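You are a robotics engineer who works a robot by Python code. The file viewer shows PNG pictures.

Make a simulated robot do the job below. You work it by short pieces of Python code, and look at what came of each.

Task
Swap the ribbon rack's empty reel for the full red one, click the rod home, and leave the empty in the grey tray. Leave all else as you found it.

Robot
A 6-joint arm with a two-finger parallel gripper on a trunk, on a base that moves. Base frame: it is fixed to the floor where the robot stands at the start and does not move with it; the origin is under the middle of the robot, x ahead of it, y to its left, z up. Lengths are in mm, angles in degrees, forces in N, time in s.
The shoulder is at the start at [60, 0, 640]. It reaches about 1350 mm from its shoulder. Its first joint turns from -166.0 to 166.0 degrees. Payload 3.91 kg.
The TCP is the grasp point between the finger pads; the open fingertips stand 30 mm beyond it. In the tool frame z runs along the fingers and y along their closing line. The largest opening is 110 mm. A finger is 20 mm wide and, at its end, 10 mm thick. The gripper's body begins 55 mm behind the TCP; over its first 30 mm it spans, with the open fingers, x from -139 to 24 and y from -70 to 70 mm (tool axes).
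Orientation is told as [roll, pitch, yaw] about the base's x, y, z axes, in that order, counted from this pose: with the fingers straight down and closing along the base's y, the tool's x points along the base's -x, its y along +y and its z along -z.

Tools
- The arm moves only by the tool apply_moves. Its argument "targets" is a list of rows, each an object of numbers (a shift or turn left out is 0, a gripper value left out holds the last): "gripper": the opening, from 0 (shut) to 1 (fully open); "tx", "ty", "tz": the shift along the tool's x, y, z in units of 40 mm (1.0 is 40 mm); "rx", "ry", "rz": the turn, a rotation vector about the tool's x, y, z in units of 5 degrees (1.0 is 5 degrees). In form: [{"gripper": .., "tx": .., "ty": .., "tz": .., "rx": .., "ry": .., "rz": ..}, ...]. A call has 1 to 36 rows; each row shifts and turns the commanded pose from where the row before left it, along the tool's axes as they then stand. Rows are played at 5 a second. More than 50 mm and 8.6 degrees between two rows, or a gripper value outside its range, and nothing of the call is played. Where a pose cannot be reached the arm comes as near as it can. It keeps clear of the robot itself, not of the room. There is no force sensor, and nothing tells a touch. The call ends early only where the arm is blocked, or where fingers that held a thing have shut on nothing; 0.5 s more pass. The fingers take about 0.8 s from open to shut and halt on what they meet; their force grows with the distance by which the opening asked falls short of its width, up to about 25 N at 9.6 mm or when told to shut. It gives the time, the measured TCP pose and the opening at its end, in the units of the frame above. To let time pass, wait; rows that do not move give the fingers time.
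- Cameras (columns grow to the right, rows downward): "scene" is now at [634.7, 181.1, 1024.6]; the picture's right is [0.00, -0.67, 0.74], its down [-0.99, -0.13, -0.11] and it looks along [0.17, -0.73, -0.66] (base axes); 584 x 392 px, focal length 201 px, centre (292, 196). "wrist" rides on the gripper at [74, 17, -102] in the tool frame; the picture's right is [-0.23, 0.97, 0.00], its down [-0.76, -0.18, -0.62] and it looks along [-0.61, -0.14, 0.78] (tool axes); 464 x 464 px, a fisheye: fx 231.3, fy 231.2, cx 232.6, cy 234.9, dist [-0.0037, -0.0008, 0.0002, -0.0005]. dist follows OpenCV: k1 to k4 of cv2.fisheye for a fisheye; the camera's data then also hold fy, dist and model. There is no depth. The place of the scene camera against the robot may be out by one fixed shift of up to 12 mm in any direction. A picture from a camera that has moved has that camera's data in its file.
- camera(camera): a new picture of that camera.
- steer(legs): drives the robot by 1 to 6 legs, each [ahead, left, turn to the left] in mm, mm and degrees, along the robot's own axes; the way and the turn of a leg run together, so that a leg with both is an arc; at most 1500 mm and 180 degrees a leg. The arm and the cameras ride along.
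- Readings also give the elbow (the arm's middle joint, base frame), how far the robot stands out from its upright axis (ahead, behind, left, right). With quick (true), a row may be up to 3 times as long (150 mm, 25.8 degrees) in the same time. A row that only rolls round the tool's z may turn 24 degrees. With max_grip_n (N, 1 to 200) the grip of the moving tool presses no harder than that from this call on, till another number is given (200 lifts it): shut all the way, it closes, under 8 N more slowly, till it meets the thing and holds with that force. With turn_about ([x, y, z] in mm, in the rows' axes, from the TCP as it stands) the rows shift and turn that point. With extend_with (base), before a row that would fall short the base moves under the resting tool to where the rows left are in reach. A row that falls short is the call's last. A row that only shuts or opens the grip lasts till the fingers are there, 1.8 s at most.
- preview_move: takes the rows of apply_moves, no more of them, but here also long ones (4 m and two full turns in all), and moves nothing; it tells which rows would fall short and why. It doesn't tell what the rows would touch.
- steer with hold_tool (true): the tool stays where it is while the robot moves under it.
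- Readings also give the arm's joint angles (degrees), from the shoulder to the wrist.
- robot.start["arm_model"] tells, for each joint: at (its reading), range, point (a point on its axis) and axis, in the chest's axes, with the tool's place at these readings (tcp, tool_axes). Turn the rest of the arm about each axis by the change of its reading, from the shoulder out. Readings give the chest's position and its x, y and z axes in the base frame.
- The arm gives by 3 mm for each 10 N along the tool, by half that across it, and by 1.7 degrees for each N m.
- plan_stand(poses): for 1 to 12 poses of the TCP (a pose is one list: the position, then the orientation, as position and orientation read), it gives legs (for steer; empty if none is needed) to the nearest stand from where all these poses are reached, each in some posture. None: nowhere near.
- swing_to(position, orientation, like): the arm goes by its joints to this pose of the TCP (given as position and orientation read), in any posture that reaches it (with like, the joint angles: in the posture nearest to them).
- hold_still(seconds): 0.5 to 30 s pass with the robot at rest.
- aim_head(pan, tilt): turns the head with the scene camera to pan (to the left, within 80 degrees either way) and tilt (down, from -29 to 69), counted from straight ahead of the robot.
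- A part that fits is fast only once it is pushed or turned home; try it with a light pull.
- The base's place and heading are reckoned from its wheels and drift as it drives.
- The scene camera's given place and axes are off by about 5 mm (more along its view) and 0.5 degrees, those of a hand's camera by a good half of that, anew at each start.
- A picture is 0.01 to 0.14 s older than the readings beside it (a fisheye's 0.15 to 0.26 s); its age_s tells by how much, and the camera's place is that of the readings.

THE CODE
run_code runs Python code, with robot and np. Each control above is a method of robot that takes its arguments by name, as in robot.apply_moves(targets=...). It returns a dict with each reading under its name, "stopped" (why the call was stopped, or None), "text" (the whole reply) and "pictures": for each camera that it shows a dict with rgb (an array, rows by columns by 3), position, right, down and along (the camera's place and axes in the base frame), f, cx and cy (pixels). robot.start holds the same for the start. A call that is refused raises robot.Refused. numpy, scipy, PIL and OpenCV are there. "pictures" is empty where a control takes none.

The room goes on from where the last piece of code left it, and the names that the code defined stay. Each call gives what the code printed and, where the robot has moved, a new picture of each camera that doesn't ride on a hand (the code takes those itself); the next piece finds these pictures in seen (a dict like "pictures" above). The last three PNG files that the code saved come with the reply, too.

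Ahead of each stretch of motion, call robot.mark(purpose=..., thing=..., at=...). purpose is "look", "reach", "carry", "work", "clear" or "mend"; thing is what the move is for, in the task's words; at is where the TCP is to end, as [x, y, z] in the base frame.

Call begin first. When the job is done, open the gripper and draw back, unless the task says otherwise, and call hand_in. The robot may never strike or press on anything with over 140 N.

Request:
begin()

```text
The code runs in /workdir/runs/start0.
t: 0.0
position: [506.2, 254.3, 962.1]
orientation: [0.0, 0.1, 0.0]
finger_gap: 110.0
joint angles: [-29.7, -7.6, 0.0, 109.3, 0.0, 78.3, 29.7]
elbow: [29.5, -14.0, 1235.7]
robot x, y, heading: [-1.0, 2.8, 0.2]
stands out: [648.0, 305.0, 325.0, 305.0]
chest position: [61.5, 0.1, 639.5]
chest axes: [[1.0, 0.0, -0.0022], [0.0, 1.0, -0.0007], [0.0022, 0.0007, 1.0]]
head pan, tilt: [-47.7, -9.7]
at 0 s; pictures: scene
```

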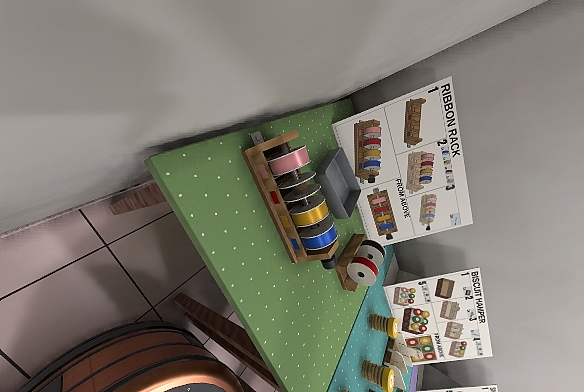

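```python
import numpy as np, cv2
from PIL import Image
s=robot.start
for k,v in s.items():
    if k!='pictures': print(k, v)
for k,p in s['pictures'].items():
    print(k,{a:b for a,b in p.items() if a!='rgb'})
r=robot.camera(camera='wrist')
print(r['text'])
w=r['pictures']['wrist']
print({a:b for a,b in w.items() if a!='rgb'})
Image.fromarray(w['rgb']).resize((928,928),Image.LANCZOS).save('w0.png')
sc=s['pictures']['scene']
Image.fromarray(sc['rgb']).rotate(90,expand=True).resize((392*3,584*3),Image.LANCZOS).save('s0.png')
```

```text
stopped None
text t: 0.0
position: [506.2, 254.3, 962.1]
orientation: [0.0, 0.1, 0.0]
finger_gap: 110.0
joint angles: [-29.7, -7.6, 0.0, 109.3, 0.0, 78.3, 29.7]
elbow: [29.5, -14.0, 1235.7]
robot x, y, heading: [-1.0, 2.8, 0.2]
stands out: [648.0, 305.0, 325.0, 305.0]
chest position: [61.5, 0.1, 639.5]
chest axes: [[1.0, 0.0, -0.0022], [0.0, 1.0, -0.0007], [0.0022, 0.0007, 1.0]]
head pan, tilt: [-47.7, -9.7]
t 0.0
position [506.2, 254.3, 962.1]
orientation [0.0, 0.1, 0.0]
finger_gap 110.0
joint angles [-29.7, -7.6, 0.0, 109.3, 0.0, 78.3, 29.7]
elbow [29.5, -14.0, 1235.7]
robot x, y, heading [-1.0, 2.8, 0.2]
stands out [648.0, 305.0, 325.0, 305.0]
chest position [61.5, 0.1, 639.5]
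chest axes [[1.0, 0.0, -0.0022], [0.0, 1.0, -0.0007], [0.0022, 0.0007, 1.0]]
head pan, tilt [-47.7, -9.7]
arm_model {'at': [-29.74, -7.64, 0.0, 109.27, -0.04, 78.31, 29.75], 'range': [[-164.0, 164.0], [-84.0, 118.0], [0.0, 0.0], [2.0, 147.0], [-164.0, 164.0], [-115.0, 115.0], [-172.0, 172.0]], 'point': [[-1.1, -0.3, -149.3], [-1.4, -0.5, 0.7], [-22.3, -12.3, 176.9], [-31.3, -17.2, 594.3], [125.7, 72.5, 604.7], [442.3, 253.3, 530.4], [442.5, 253.4, 460.4]], 'axis': [[0.0022, 0.0007, -1.0], [-0.4961, 0.8683, -0.0005], [0.0, 0.0, 0.0], [-0.4961, 0.8683, -0.0005], [0.8509, 0.486, -0.1994], [-0.4962, 0.8682, -0.0012], [0.0034, 0.0006, -1.0]], 'slides': [False, False, False, False, False, False, False], 'tcp': [443.0, 253.5, 325.4], 'tool_axes': [[-1.0, -0.0001, -0.0034], [-0.0001, 1.0, 0.0006], [0.0034, 0.0006, -1.0]]}
scene {'position': array([ 634.7,  181.1, 1024.6]), 'right': array([ 0.0008, -0.6725,  0.7401]), 'down': array([-0.9857, -0.1254, -0.1129]), 'along': array([ 0.1687, -0.7294, -0.6629]), 'f': 201.3, 'cx': 292.0, 'cy': 196.0, 'age_s': 0.044}
wrist {'position': array([ 434.5,  272. , 1064. ]), 'right': array([ 0.2262,  0.9741, -0.0012]), 'down': array([ 0.7629, -0.1764,  0.6219]), 'along': array([ 0.6057, -0.1416, -0.783 ]), 'f': 231.3, 'cx': 232.6, 'cy': 234.9, 'fy': 231.2, 'dist': array([-0.0037, -0.0008,  0.0002, -0.0005]), 'model': 'fisheye', 'age_s': 0.214}
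taken
{'position': array([ 434.5,  272. , 1064. ]), 'right': array([ 0.2262,  0.9741, -0.0012]), 'down': array([ 0.7629, -0.1764,  0.6219]), 'along': array([ 0.6057, -0.1416, -0.783 ]), 'f': 231.3, 'cx': 232.6, 'cy': 234.9, 'fy': 231.2, 'dist': array([-0.0037, -0.0008,  0.0002, -0.0005]), 'model': 'fisheye', 'age_s': 0.214}
at 0 s; pictures: w0.png, s0.png
```

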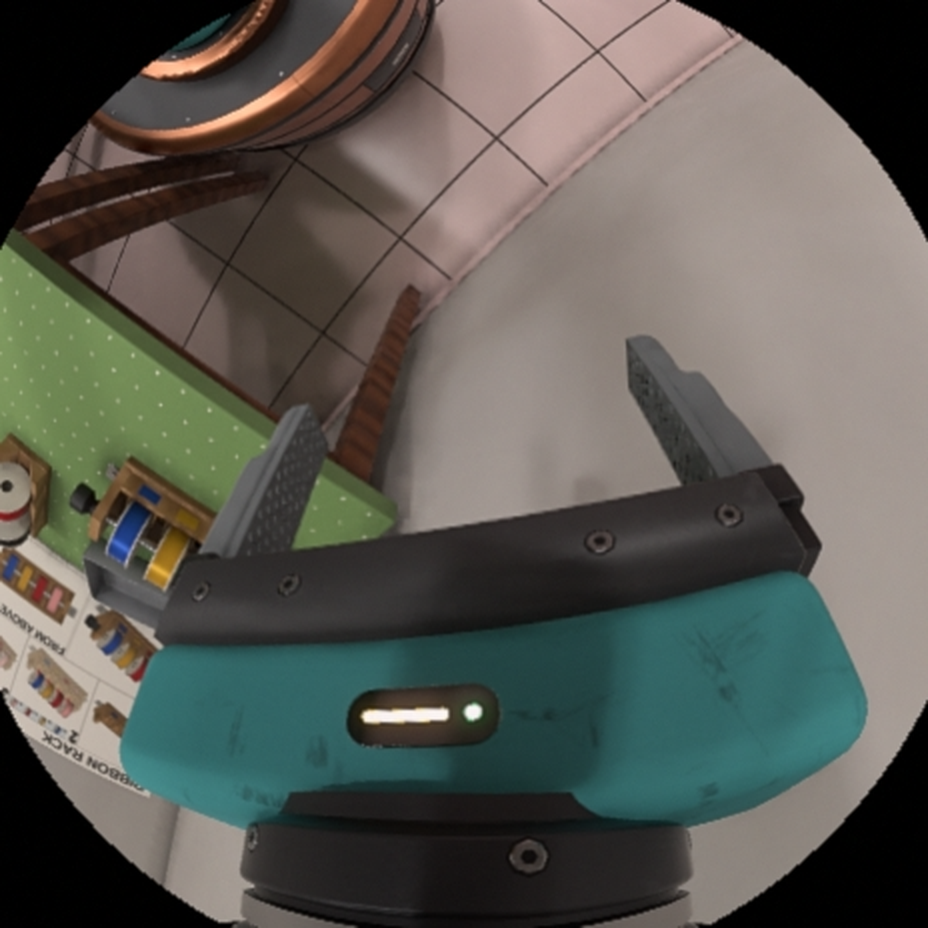

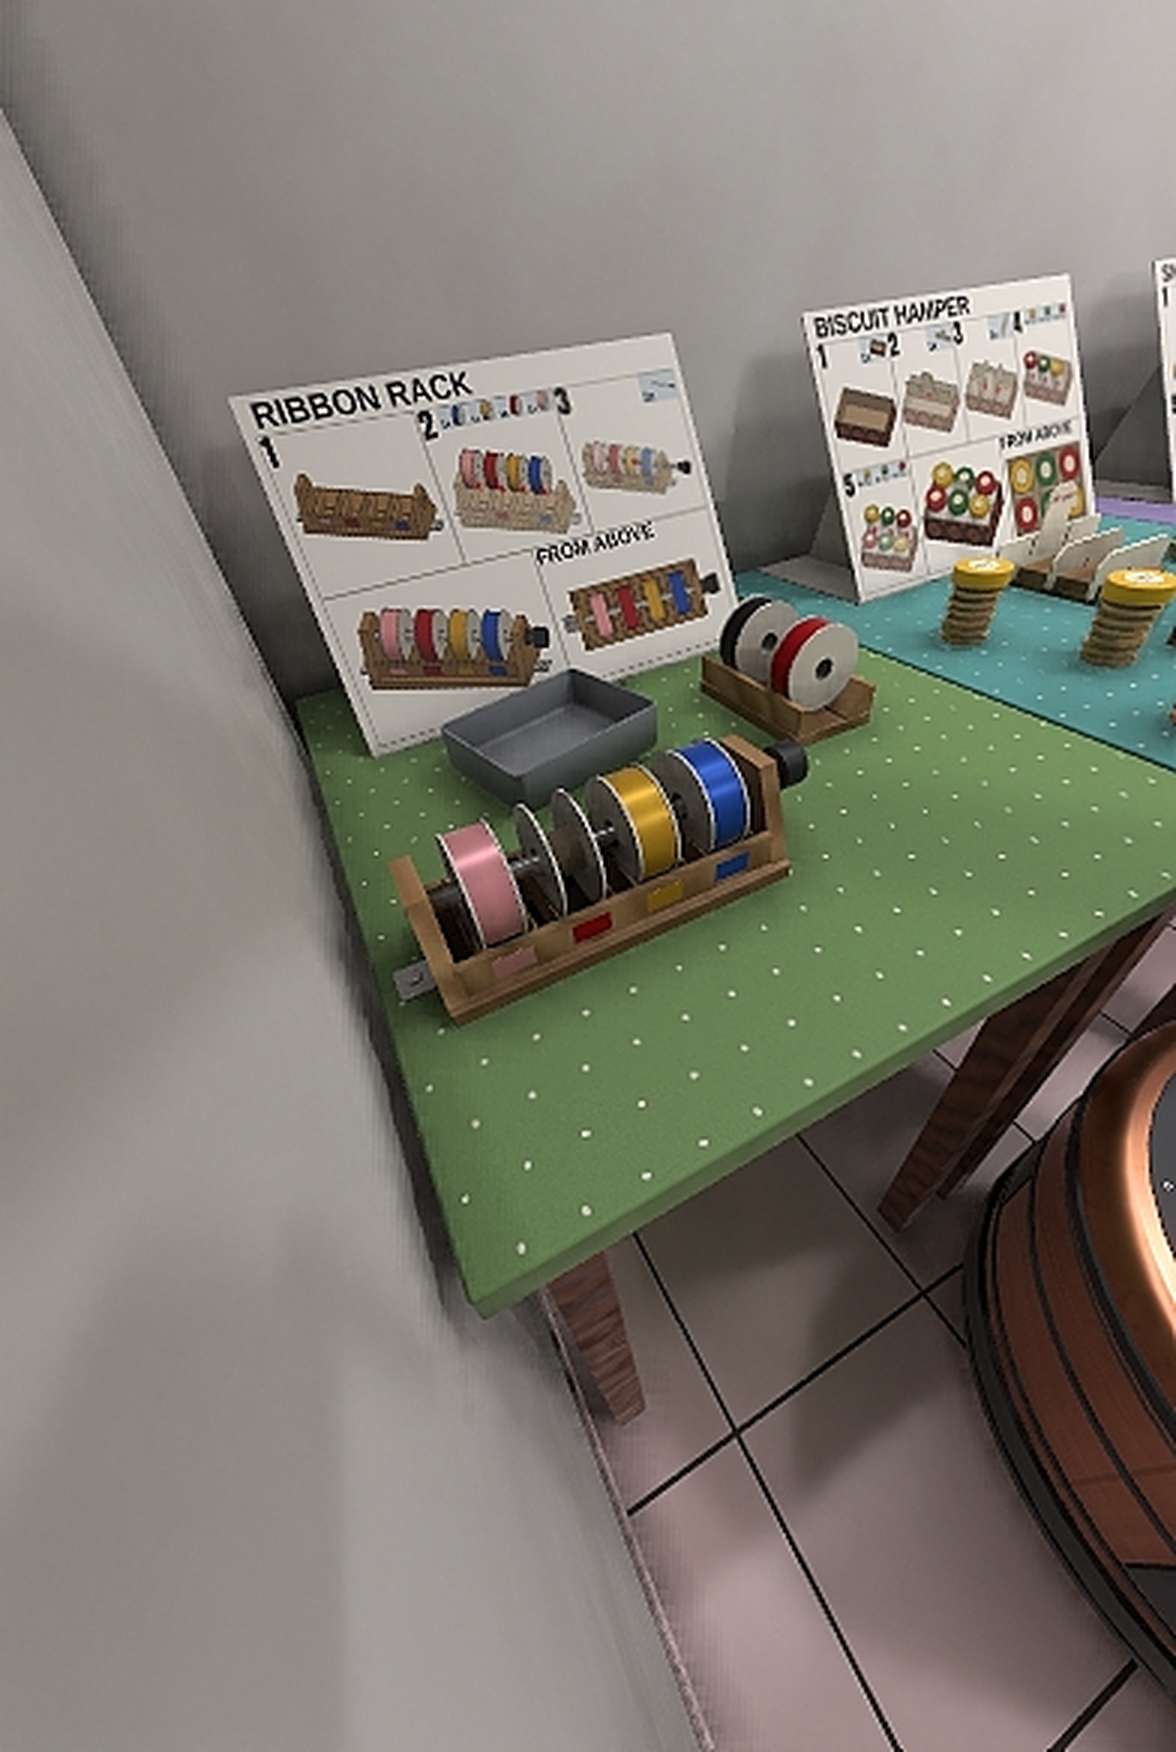

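```python
def avg(cam,n=6):
    ims=[]
    for i in range(n):
        r=robot.camera(camera=cam); p=r['pictures'][cam]; ims.append(p['rgb'].astype(float))
    p=dict(p); p['rgb']=np.clip(np.mean(ims,0),0,255).astype(np.uint8); p['r']={k:v for k,v in r.items() if k!='pictures'}
    return p
S0=avg('scene'); W0=avg('wrist')
print(S0['r'])
def crop(p,x0,y0,x1,y1,z,name,rot=0):
    im=Image.fromarray(p['rgb'][y0:y1,x0:x1]).resize(((x1-x0)*z,(y1-y0)*z),Image.BICUBIC)
    if rot: im=im.rotate(rot,expand=True)
    im.save(name)
crop(S0,230,110,400,300,7,'a.png',90)
crop(S0,325,70,480,250,8,'b.png',90)
crop(W0,0,190,130,410,6,'c.png',180)
```

```text
{'stopped': None, 'text': 'taken', 'taken': ''}
at 0 s; pictures: a.png, b.png, c.png
```

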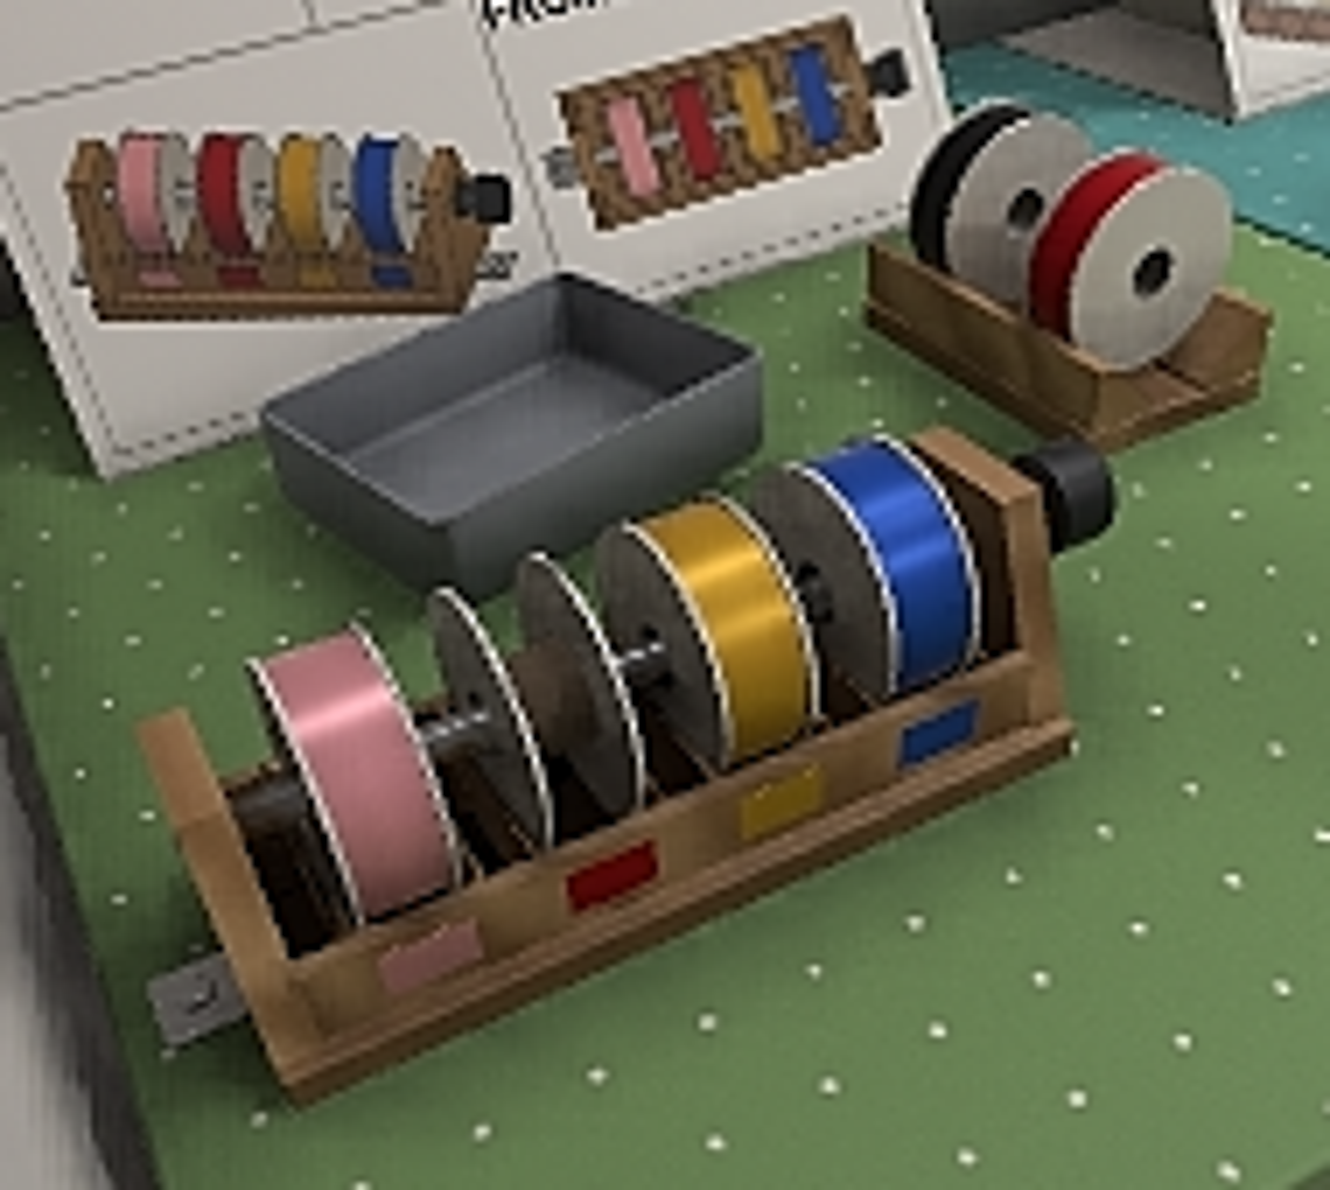

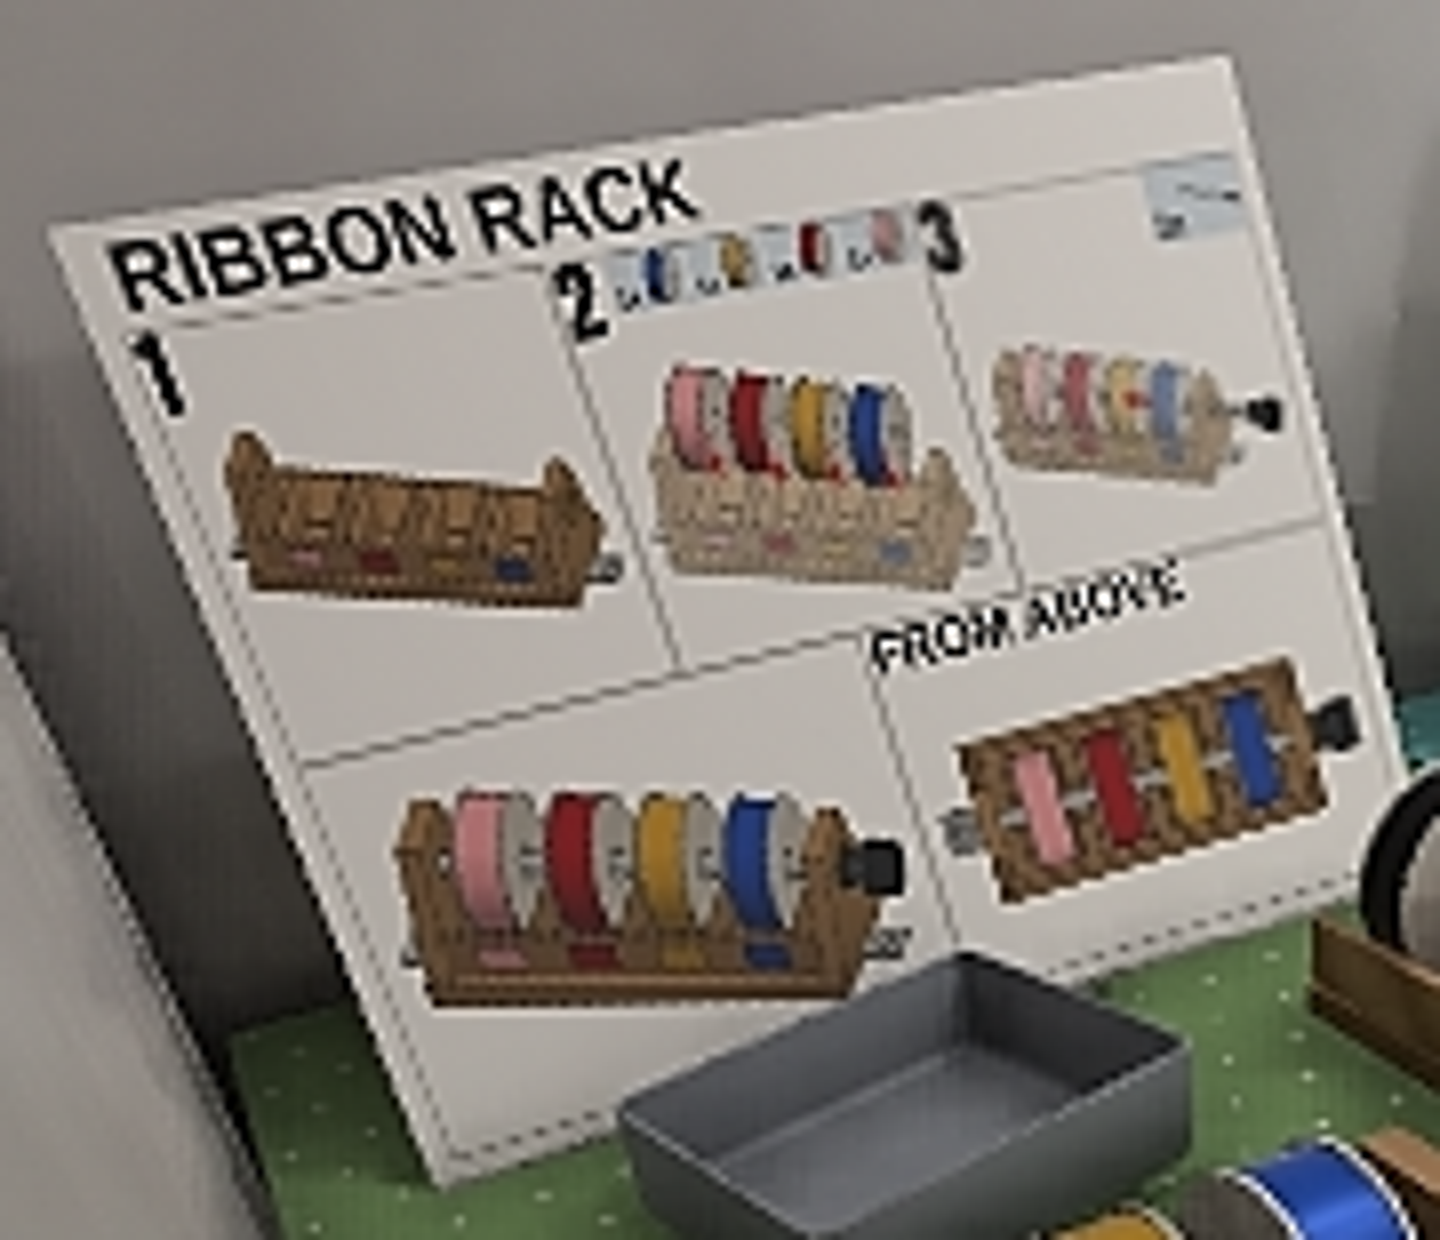

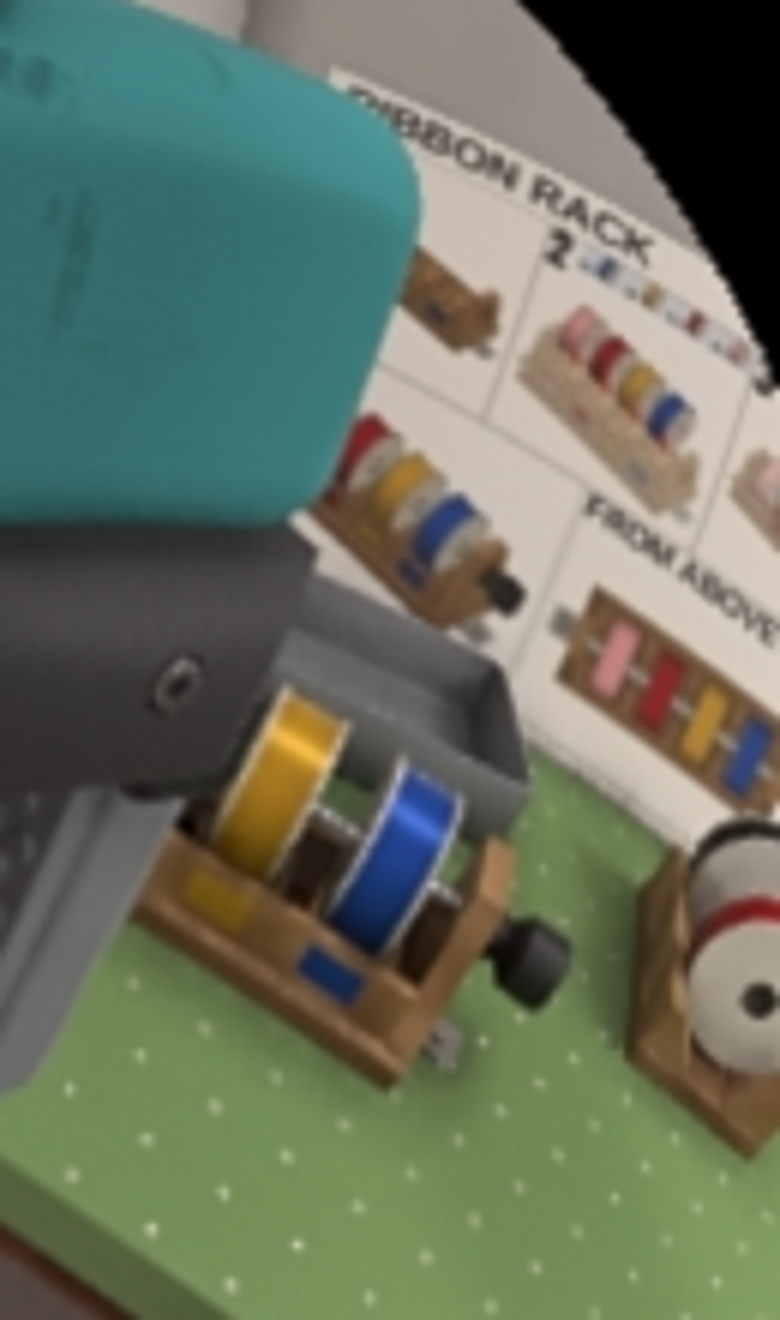

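```python
def ray(p,u,v):
    if p.get('model')=='fisheye':
        x=(u-p['cx'])/p['f']; y=(v-p['cy'])/p['fy']; td=np.hypot(x,y); k=p['dist']; t=td
        for i in range(20): t=td/(1+k[0]*t**2+k[1]*t**4+k[2]*t**6+k[3]*t**8)
        d=np.array([x/td*np.sin(t),y/td*np.sin(t),np.cos(t)])
    else:
        d=np.array([(u-p['cx'])/p['f'],(v-p['cy'])/p['f'],1.]); d/=np.linalg.norm(d)
    D=d[0]*np.array(p['right'])+d[1]*np.array(p['down'])+d[2]*np.array(p['along'])
    return np.array(p['position'],float),D/np.linalg.norm(D)
def proj(p,X):
    X=np.atleast_2d(X)-np.array(p['position'])
    c=np.stack([X@np.array(p['right']),X@np.array(p['down']),X@np.array(p['along'])],1)
    if p.get('model')=='fisheye':
        r=np.hypot(c[:,0],c[:,1]); t=np.arctan2(r,c[:,2]); k=p['dist']
        td=t*(1+k[0]*t**2+k[1]*t**4+k[2]*t**6+k[3]*t**8)
        return np.stack([p['cx']+p['f']*td*c[:,0]/r,p['cy']+p['fy']*td*c[:,1]/r],1)
    return np.stack([p['cx']+p['f']*c[:,0]/c[:,2],p['cy']+p['f']*c[:,1]/c[:,2]],1)
def tri(*rs):
    A=np.zeros((3,3));b=np.zeros(3)
    for o,d in rs:
        M=np.eye(3)-np.outer(d,d);A+=M;b+=M@o
    X=np.linalg.solve(A,b)
    return X,[round(float(np.linalg.norm(np.cross(X-o,d))),1) for o,d in rs]
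def onz(r,z):
    o,d=r; return o+d*(z-o[2])/d[2]
sa=lambda u,v: ray(S0,230+(1190-v)/7-.5,110+u/7-.5)
wc=lambda u,v: ray(W0,(780-u)/6-.5,190+(1320-v)/6-.5)
np.set_printoptions(precision=1,suppress=True)
for n,a,b in [('rackFR',(1070,755),(393,1088)),('bluelab',(940,733),(332,975)),('yellab',(781,802),(217,897)),('redhole',(1152,272),(760,1000)),('holdFL',(1100,452),(630,1055)),('holdFR',(1258,392),(752,1157)),('knob',(1068,492),(532,962)),('trayFR',(762,350),(527,778)),('trayBR',(565,273),(497,660))]:
    print(n,*tri(sa(*a),wc(*b)))
```

```text
rackFR [ 576.  -107.9  761.1] [0.1, 0.1]
bluelab [611.8 -89.8 783.2] [1.4, 1.4]
yellab [650.5 -62.  785.3] [1.8, 1.8]
redhole [ 534.6 -291.5  811. ] [0.4, 0.4]
holdFL [ 552.2 -245.8  769.5] [1.3, 1.3]
holdFR [ 492.1 -294.8  763.7] [0.1, 0.1]
knob [ 577.8 -148.   815.6] [1.6, 1.6]
trayFR [ 662.1 -249.5  810.2] [0.7, 0.7]
trayBR [ 738.7 -321.7  808.3] [1.4, 1.4]
at 0 s; pictures: none, as the robot has not moved
```

```python
def ortho(p,z,x0,x1,y0,y1,res=1.0,name=None,grid=50):
    # image: right = +x, up = +y
    xs=np.arange(x0,x1,res); ys=np.arange(y1,y0,-res)
    X,Y=np.meshgrid(xs,ys)
    P=np.stack([X.ravel(),Y.ravel(),np.full(X.size,z)],1)
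    uv=proj(p,P).astype(np.float32)
    bad=((P-p['position'])@p['along']<=0)
    uv[bad]=-10
    im=cv2.remap(p['rgb'],uv[:,0].reshape(X.shape),uv[:,1].reshape(X.shape),cv2.INTER_CUBIC)
    if grid:
        for x in range(int(np.ceil(x0/grid))*grid,int(x1),grid):
            c=int((x-x0)/res); im[::4,c]=(255,255,0); cv2.putText(im,str(x),(c+2,12),0,0.4,(255,0,0),1)
        for y in range(int(np.ceil(y0/grid))*grid,int(y1),grid):
            c=min(int((y1-y)/res),im.shape[0]-1); im[c,::4]=(255,255,0); cv2.putText(im,str(y),(2,c-2),0,0.4,(255,0,0),1)
    if name: Image.fromarray(im).save(name)
    return im
ortho(S0,762,0,1100,-700,400,0.9,'a.png')
ortho(W0,762,0,1100,-700,400,0.9,'b.png')
for n,a in [('rackFL',(298,1108)),('rackFR',(1070,755)),('holdFL',(1100,452)),('holdFR',(1258,392)),('holdBL',(868,322)),('trayFL',(460,605))]:
    print(n,onz(sa(*a),762))
s3=lambda u,v: ray(S0,(1752-v)/3-.5,u/3-.5)
for n,a in [('tabFL',(470,1295)),('tabFR',(1175,882)),('tabBL',(298,703)),('tabR',(1175,768)),('tabR2',(870,648)),('postL',(375,757)),('postR',(720,660))]:
    print(n,onz(s3(*a),762))
```

```text
rackFL [756.8  11.6 762. ]
rackFR [ 576.2 -107.   762. ]
holdFL [ 549.3 -260.9  762. ]
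holdFR [ 491.1 -298.1  762. ]
holdBL [ 626.3 -368.5  762. ]
trayFL [ 758.5 -179.   762. ]
tabFL [717.2 127.4 762. ]
tabFR [ 370.3 -102.   762. ]
tabBL [1059.8 -385.9  762. ]
tabR [ 312.8 -215.6  762. ]
tabR2 [ 461.4 -442.7  762. ]
postL [ 919.3 -266.3  762. ]
postR [ 607.5 -434.8  762. ]
at 0 s; pictures: a.png, b.png
```

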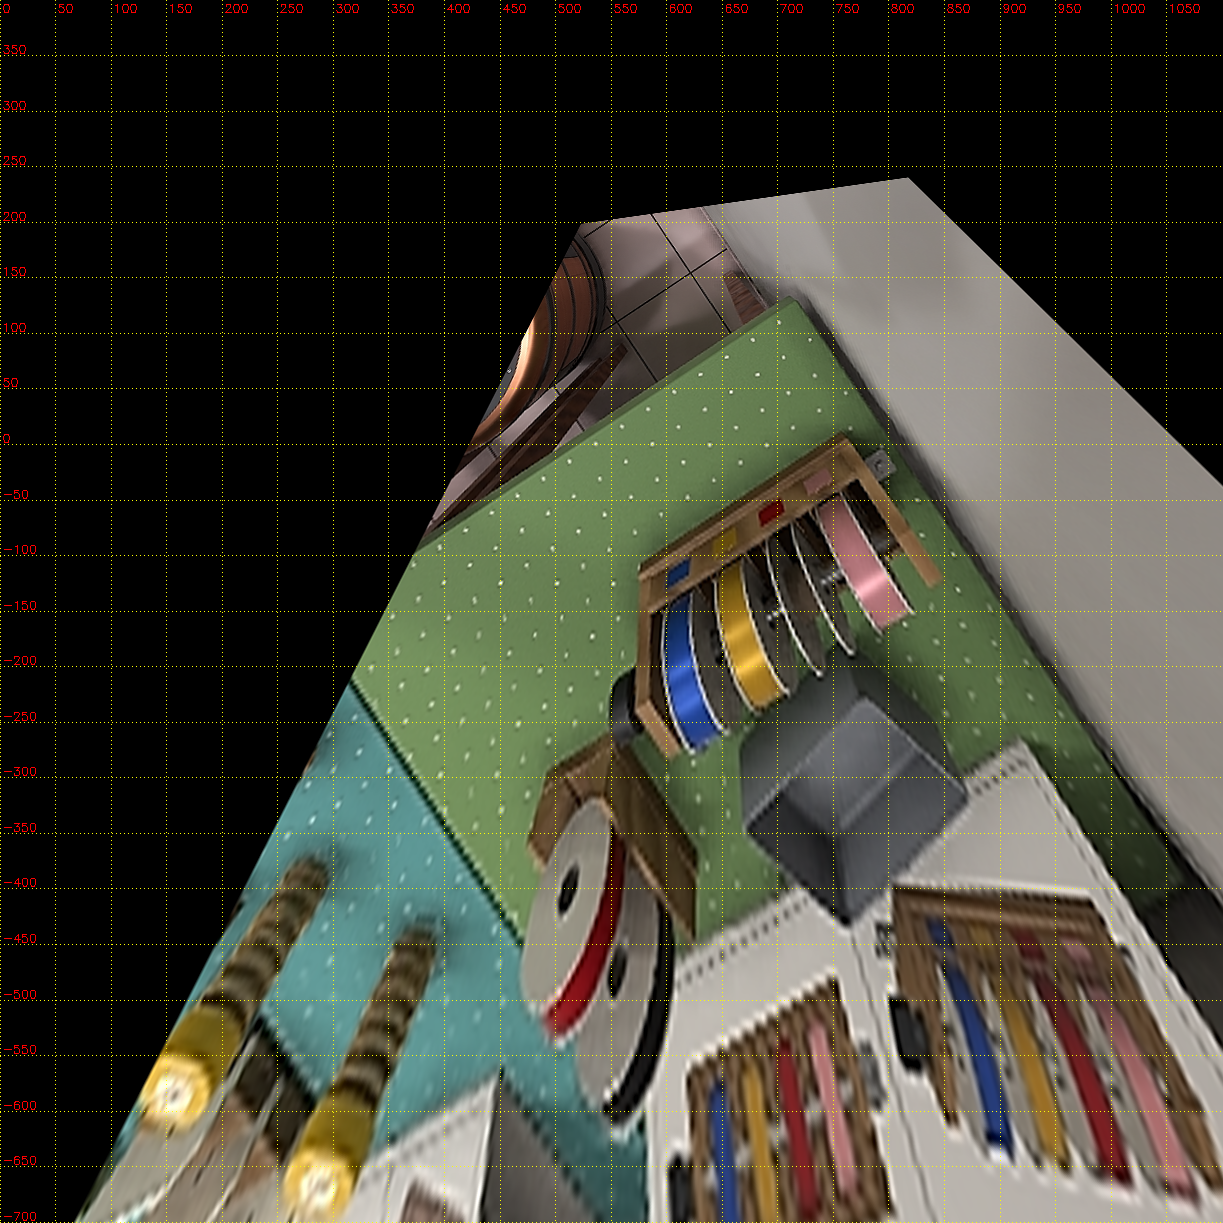

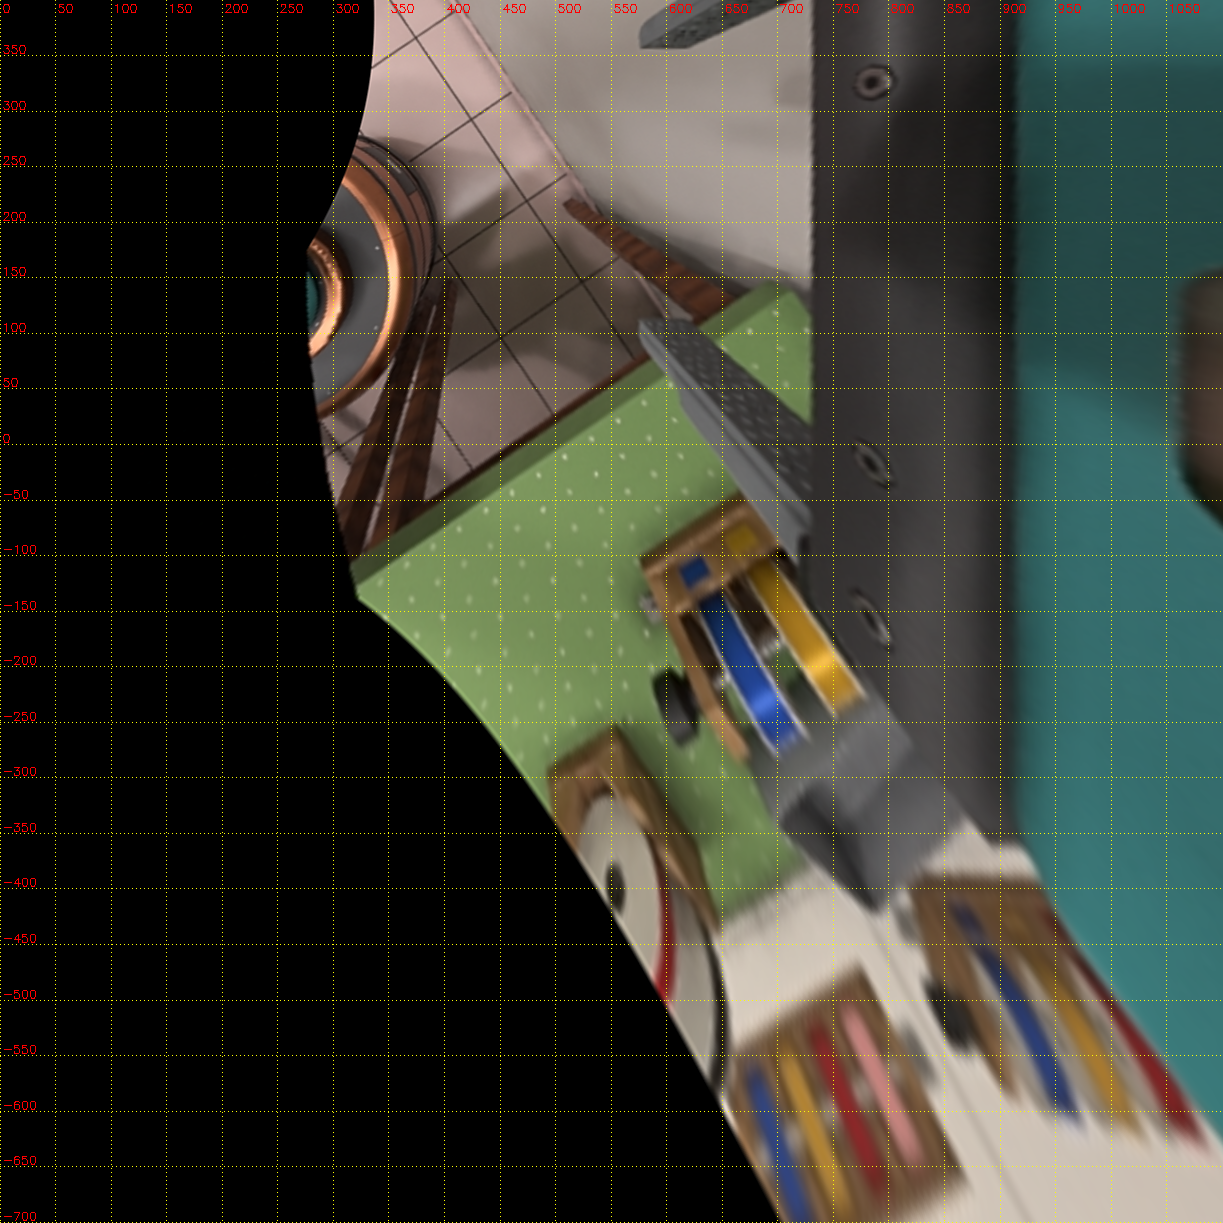

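```python
from scipy.spatial.transform import Rotation as Rot, Slerp
R0=np.diag([-1.,1,-1])
def Rof(o): return Rot.from_euler('xyz',o,degrees=True).as_matrix()@R0
def Oof(R): return Rot.from_matrix(R@R0.T).as_euler('xyz',degrees=True)
ANG=33.4
def frame(a):
    a=np.radians(a); return np.array([[np.cos(a),-np.sin(a),0],[np.sin(a),np.cos(a),0],[0,0,1]])
F=frame(ANG)
B=lambda u,v,z: F@np.array([u,v,z],float)
U=lambda X: np.asarray(X,float)@F
cur=dict(p=np.array(s['position']),R=Rof(s['orientation']),g=1.0)
def plan(wps,step=45,astep=8.2,blend=25,ease=True,start=None):
    """wps: list of (pos, orientation, grip). returns list of poses along a blended path"""
    st=start or cur
    P=[st['p']]+[np.array(w[0],float) for w in wps]; Rs=[st['R']]+[Rof(w[1]) for w in wps]; G=[st['g']]+[w[2] for w in wps]
    # cost per segment in rows
    c=[max(np.linalg.norm(P[i+1]-P[i])/step,np.degrees(Rot.from_matrix(Rs[i].T@Rs[i+1]).magnitude())/astep,1e-3) for i in range(len(P)-1)]
    T=np.r_[0,np.cumsum(c)]
    sl=Slerp(T,Rot.from_matrix(Rs)); P=np.array(P)
    lin=lambda t: np.array([np.interp(t,T,P[:,k]) for k in range(3)])
    def pos(t):
        for i in range(1,len(P)-1):
            l0=np.linalg.norm(P[i]-P[i-1]); l1=np.linalg.norm(P[i+1]-P[i])
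            if l0<1e-3 or l1<1e-3 or blend<=0: continue
            a=c[i-1]*min(blend/l0,.45); b=c[i]*min(blend/l1,.45)
            if T[i]-a<t<T[i]+b:
                q=(t-T[i]+a)/a*.5 if t<T[i] else .5+(t-T[i])/b*.5
                return (1-q)**2*lin(T[i]-a)+2*q*(1-q)*P[i]+q*q*lin(T[i]+b)
        return lin(t)
    n=1
    while True:
        w=np.ones(n)
        if ease and n>=3:
            w[0]=.5; w[-1]=.3
            if n>=4: w[-2]=.7
        if w.sum()>=T[-1]: break
        n+=1
    ts=np.minimum(np.cumsum(w)/w.sum()*T[-1],T[-1])
    return [(pos(t),sl(t).as_matrix(),float(np.interp(t,T,G))) for t in ts]
def rows_of(poses,start=None):
    st=start or cur
    p,R=st['p'],st['R']; rows=[]
    for q,Q,g in poses:
        t=R.T@(q-p)/40; r=np.degrees(Rot.from_matrix(R.T@Q).as_rotvec())/5
        rows.append(dict(gripper=round(g,4),tx=float(t[0]),ty=float(t[1]),tz=float(t[2]),rx=float(r[0]),ry=float(r[1]),rz=float(r[2]))); p,R=q,Q
    return rows
last=s
def play(poses,**kw):
    global last
    r=robot.apply_moves(targets=rows_of(poses),**kw); last=r
    cur.update(p=poses[-1][0],R=poses[-1][1],g=poses[-1][2])
    print('rows',len(poses),'stopped',r['stopped'],'t',r['t'],'| cmd',U(cur['p']),Oof(cur['R']),'| meas',U(r['position']),r['orientation'],'gap',r['finger_gap'])
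    if r['stopped']: print(r['text'])
    return r
print(robot.plan_stand(poses=[list(B(401,-441,835))+[0,0,ANG],list(B(280,-441,835))+[0,0,ANG],list(B(553,-441,855))+[0,0,ANG-90],list(B(553,-441,950))+[0,0,ANG-90],list(B(490,-615,845))+[0,0,ANG],list(B(286,-550,850))+[0,0,ANG]])['text'])
ps=plan([(B(401,-441,925),[0,0,ANG],0.55)])
print(len(ps)); print(robot.preview_move(targets=rows_of(ps))['text'])
# wall: from floor line in wrist picture
for a in [(452,283),(548,187),(648,103)]:
    print(U(onz(ray(W0,a[0]/2-.5,a[1]/2-.5),0)))
```

```text
legs: []
11
every row is in reach
[ 686.4 -244.9    0. ]
[678.  71.   0.]
[676.2 387.9   0. ]
at 0 s; pictures: scene
```

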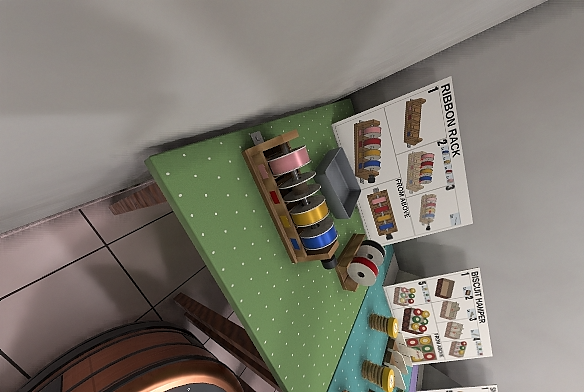

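```python
robot.mark(purpose='reach',thing='rod knob',at=[round(float(x),1) for x in B(401,-441,832)])
r=play(plan([(B(401,-441,910),[0,0,ANG],0.55)]))
print(r['text'])
S1=avg('scene'); W1=avg('wrist')
print(S1['position'],S1['along'])
Image.fromarray(W1['rgb']).resize((1160,1160),Image.BICUBIC).save('a.png')
```

```text
rows 11 stopped None t 3.6 | cmd [ 401. -441.  910.] [ 0.   0.  33.4] | meas [ 400.7 -440.3  909.3] [-0.1, 0.1, 33.5] gap 61.7
t: 3.6
position: [576.9, -147.0, 909.3]
orientation: [-0.1, 0.1, 33.5]
finger_gap: 61.7
joint angles: [15.8, -4.7, 0.0, 111.9, -0.1, 72.7, -49.3]
elbow: [57.1, 2.1, 1235.3]
joints allow a turn about the tool's z of: [220.0, -120.0]
robot x, y, heading: [-1.0, 2.8, 0.2]
stands out: [738.0, 305.0, 305.0, 305.0]
chest position: [62.9, 0.9, 639.1]
chest axes: [[1.0, 0.0, -0.0025], [0.0, 1.0, 0.0004], [0.0025, -0.0004, 1.0]]
head pan, tilt: [-47.7, -9.7]
[ 723.2 -137.7  972.2] [ 0.5 -0.5 -0.7]
at 4 s; pictures: scene, a.png
```

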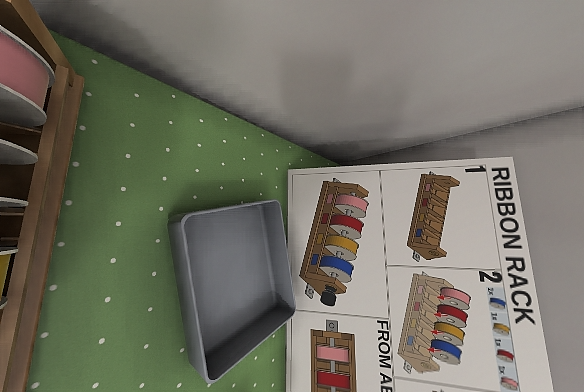

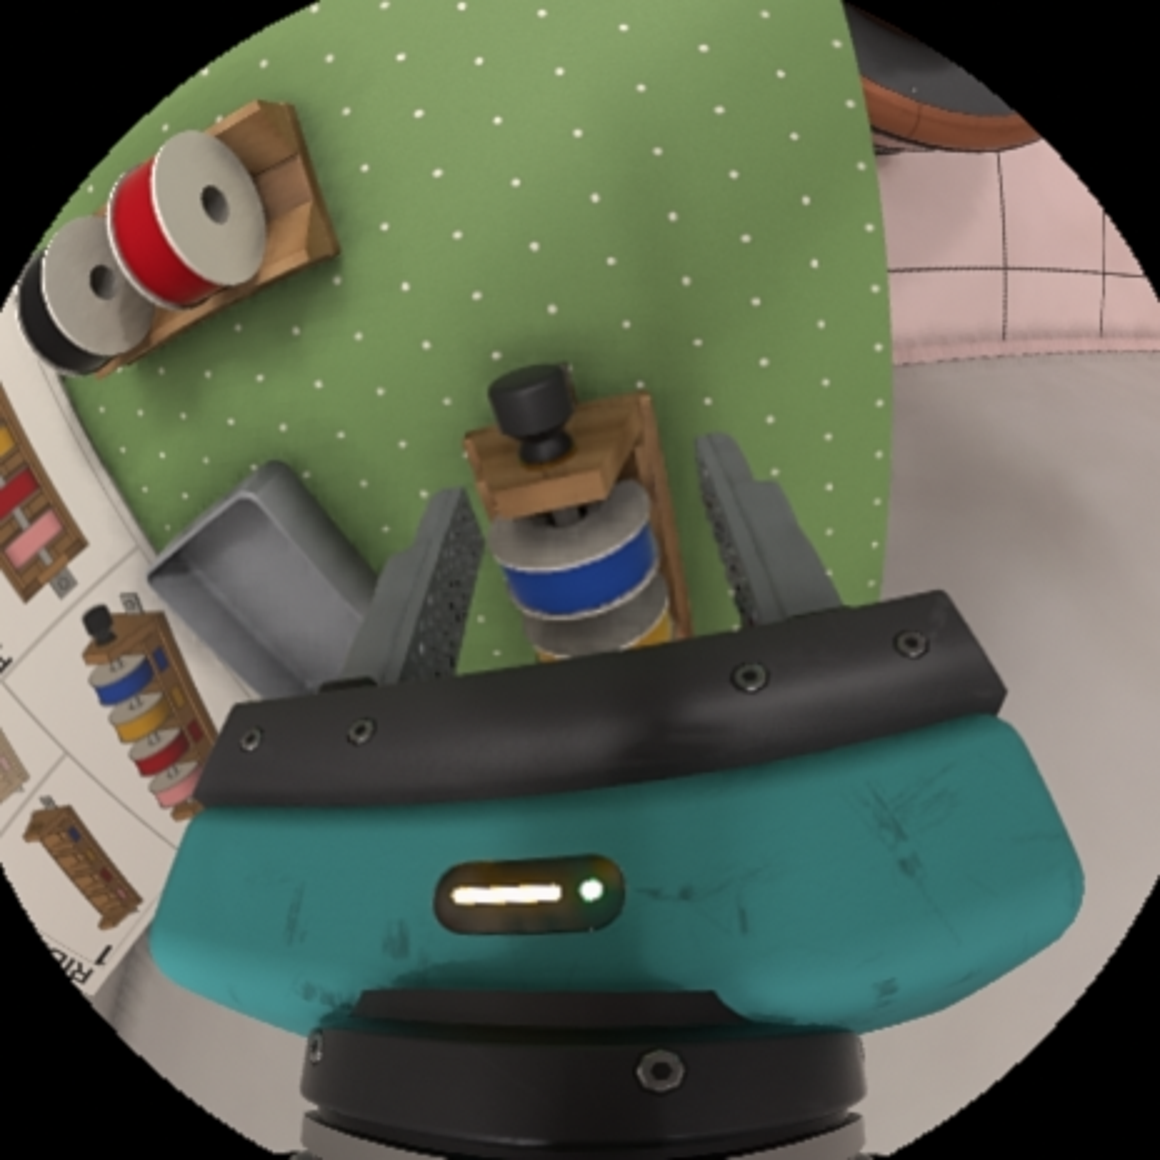

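```python
robot.mark(purpose='look',thing='ribbon rack',at=[round(float(x),1) for x in cur['p']])
r=robot.aim_head(pan=15,tilt=28); print(r['text']); last=r
S2=avg('scene')
np.set_printoptions(precision=2,suppress=True)
print(U(S2['position']),U(S2['along']),U(S2['right']),U(S1['position']))
Image.fromarray(S2['rgb']).resize((584*3,392*3),Image.BICUBIC).save('a.png')
crop(S1,280,150,540,392,5,'b.png',90)
```

```text
t: 5.3
position: [576.9, -146.9, 909.2]
orientation: [0.0, 0.1, 33.5]
finger_gap: 61.7
joint angles: [15.8, -4.7, 0.0, 111.9, -0.1, 72.7, -49.3]
elbow: [57.1, 2.1, 1235.3]
robot x, y, heading: [-1.0, 2.8, 0.2]
stands out: [682.0, 305.0, 305.0, 305.0]
chest position: [62.9, 0.9, 639.1]
chest axes: [[1.0, 0.0, -0.0025], [0.0, 1.0, 0.0004], [0.0025, -0.0004, 1.0]]
head pan, tilt: [14.9, 27.9]
[ 457.97 -412.3   938.  ] [-0.47  0.23 -0.85] [ 0.   -0.97 -0.26] [ 527.96 -513.07  972.2 ]
at 5 s; pictures: scene, a.png, b.png
```

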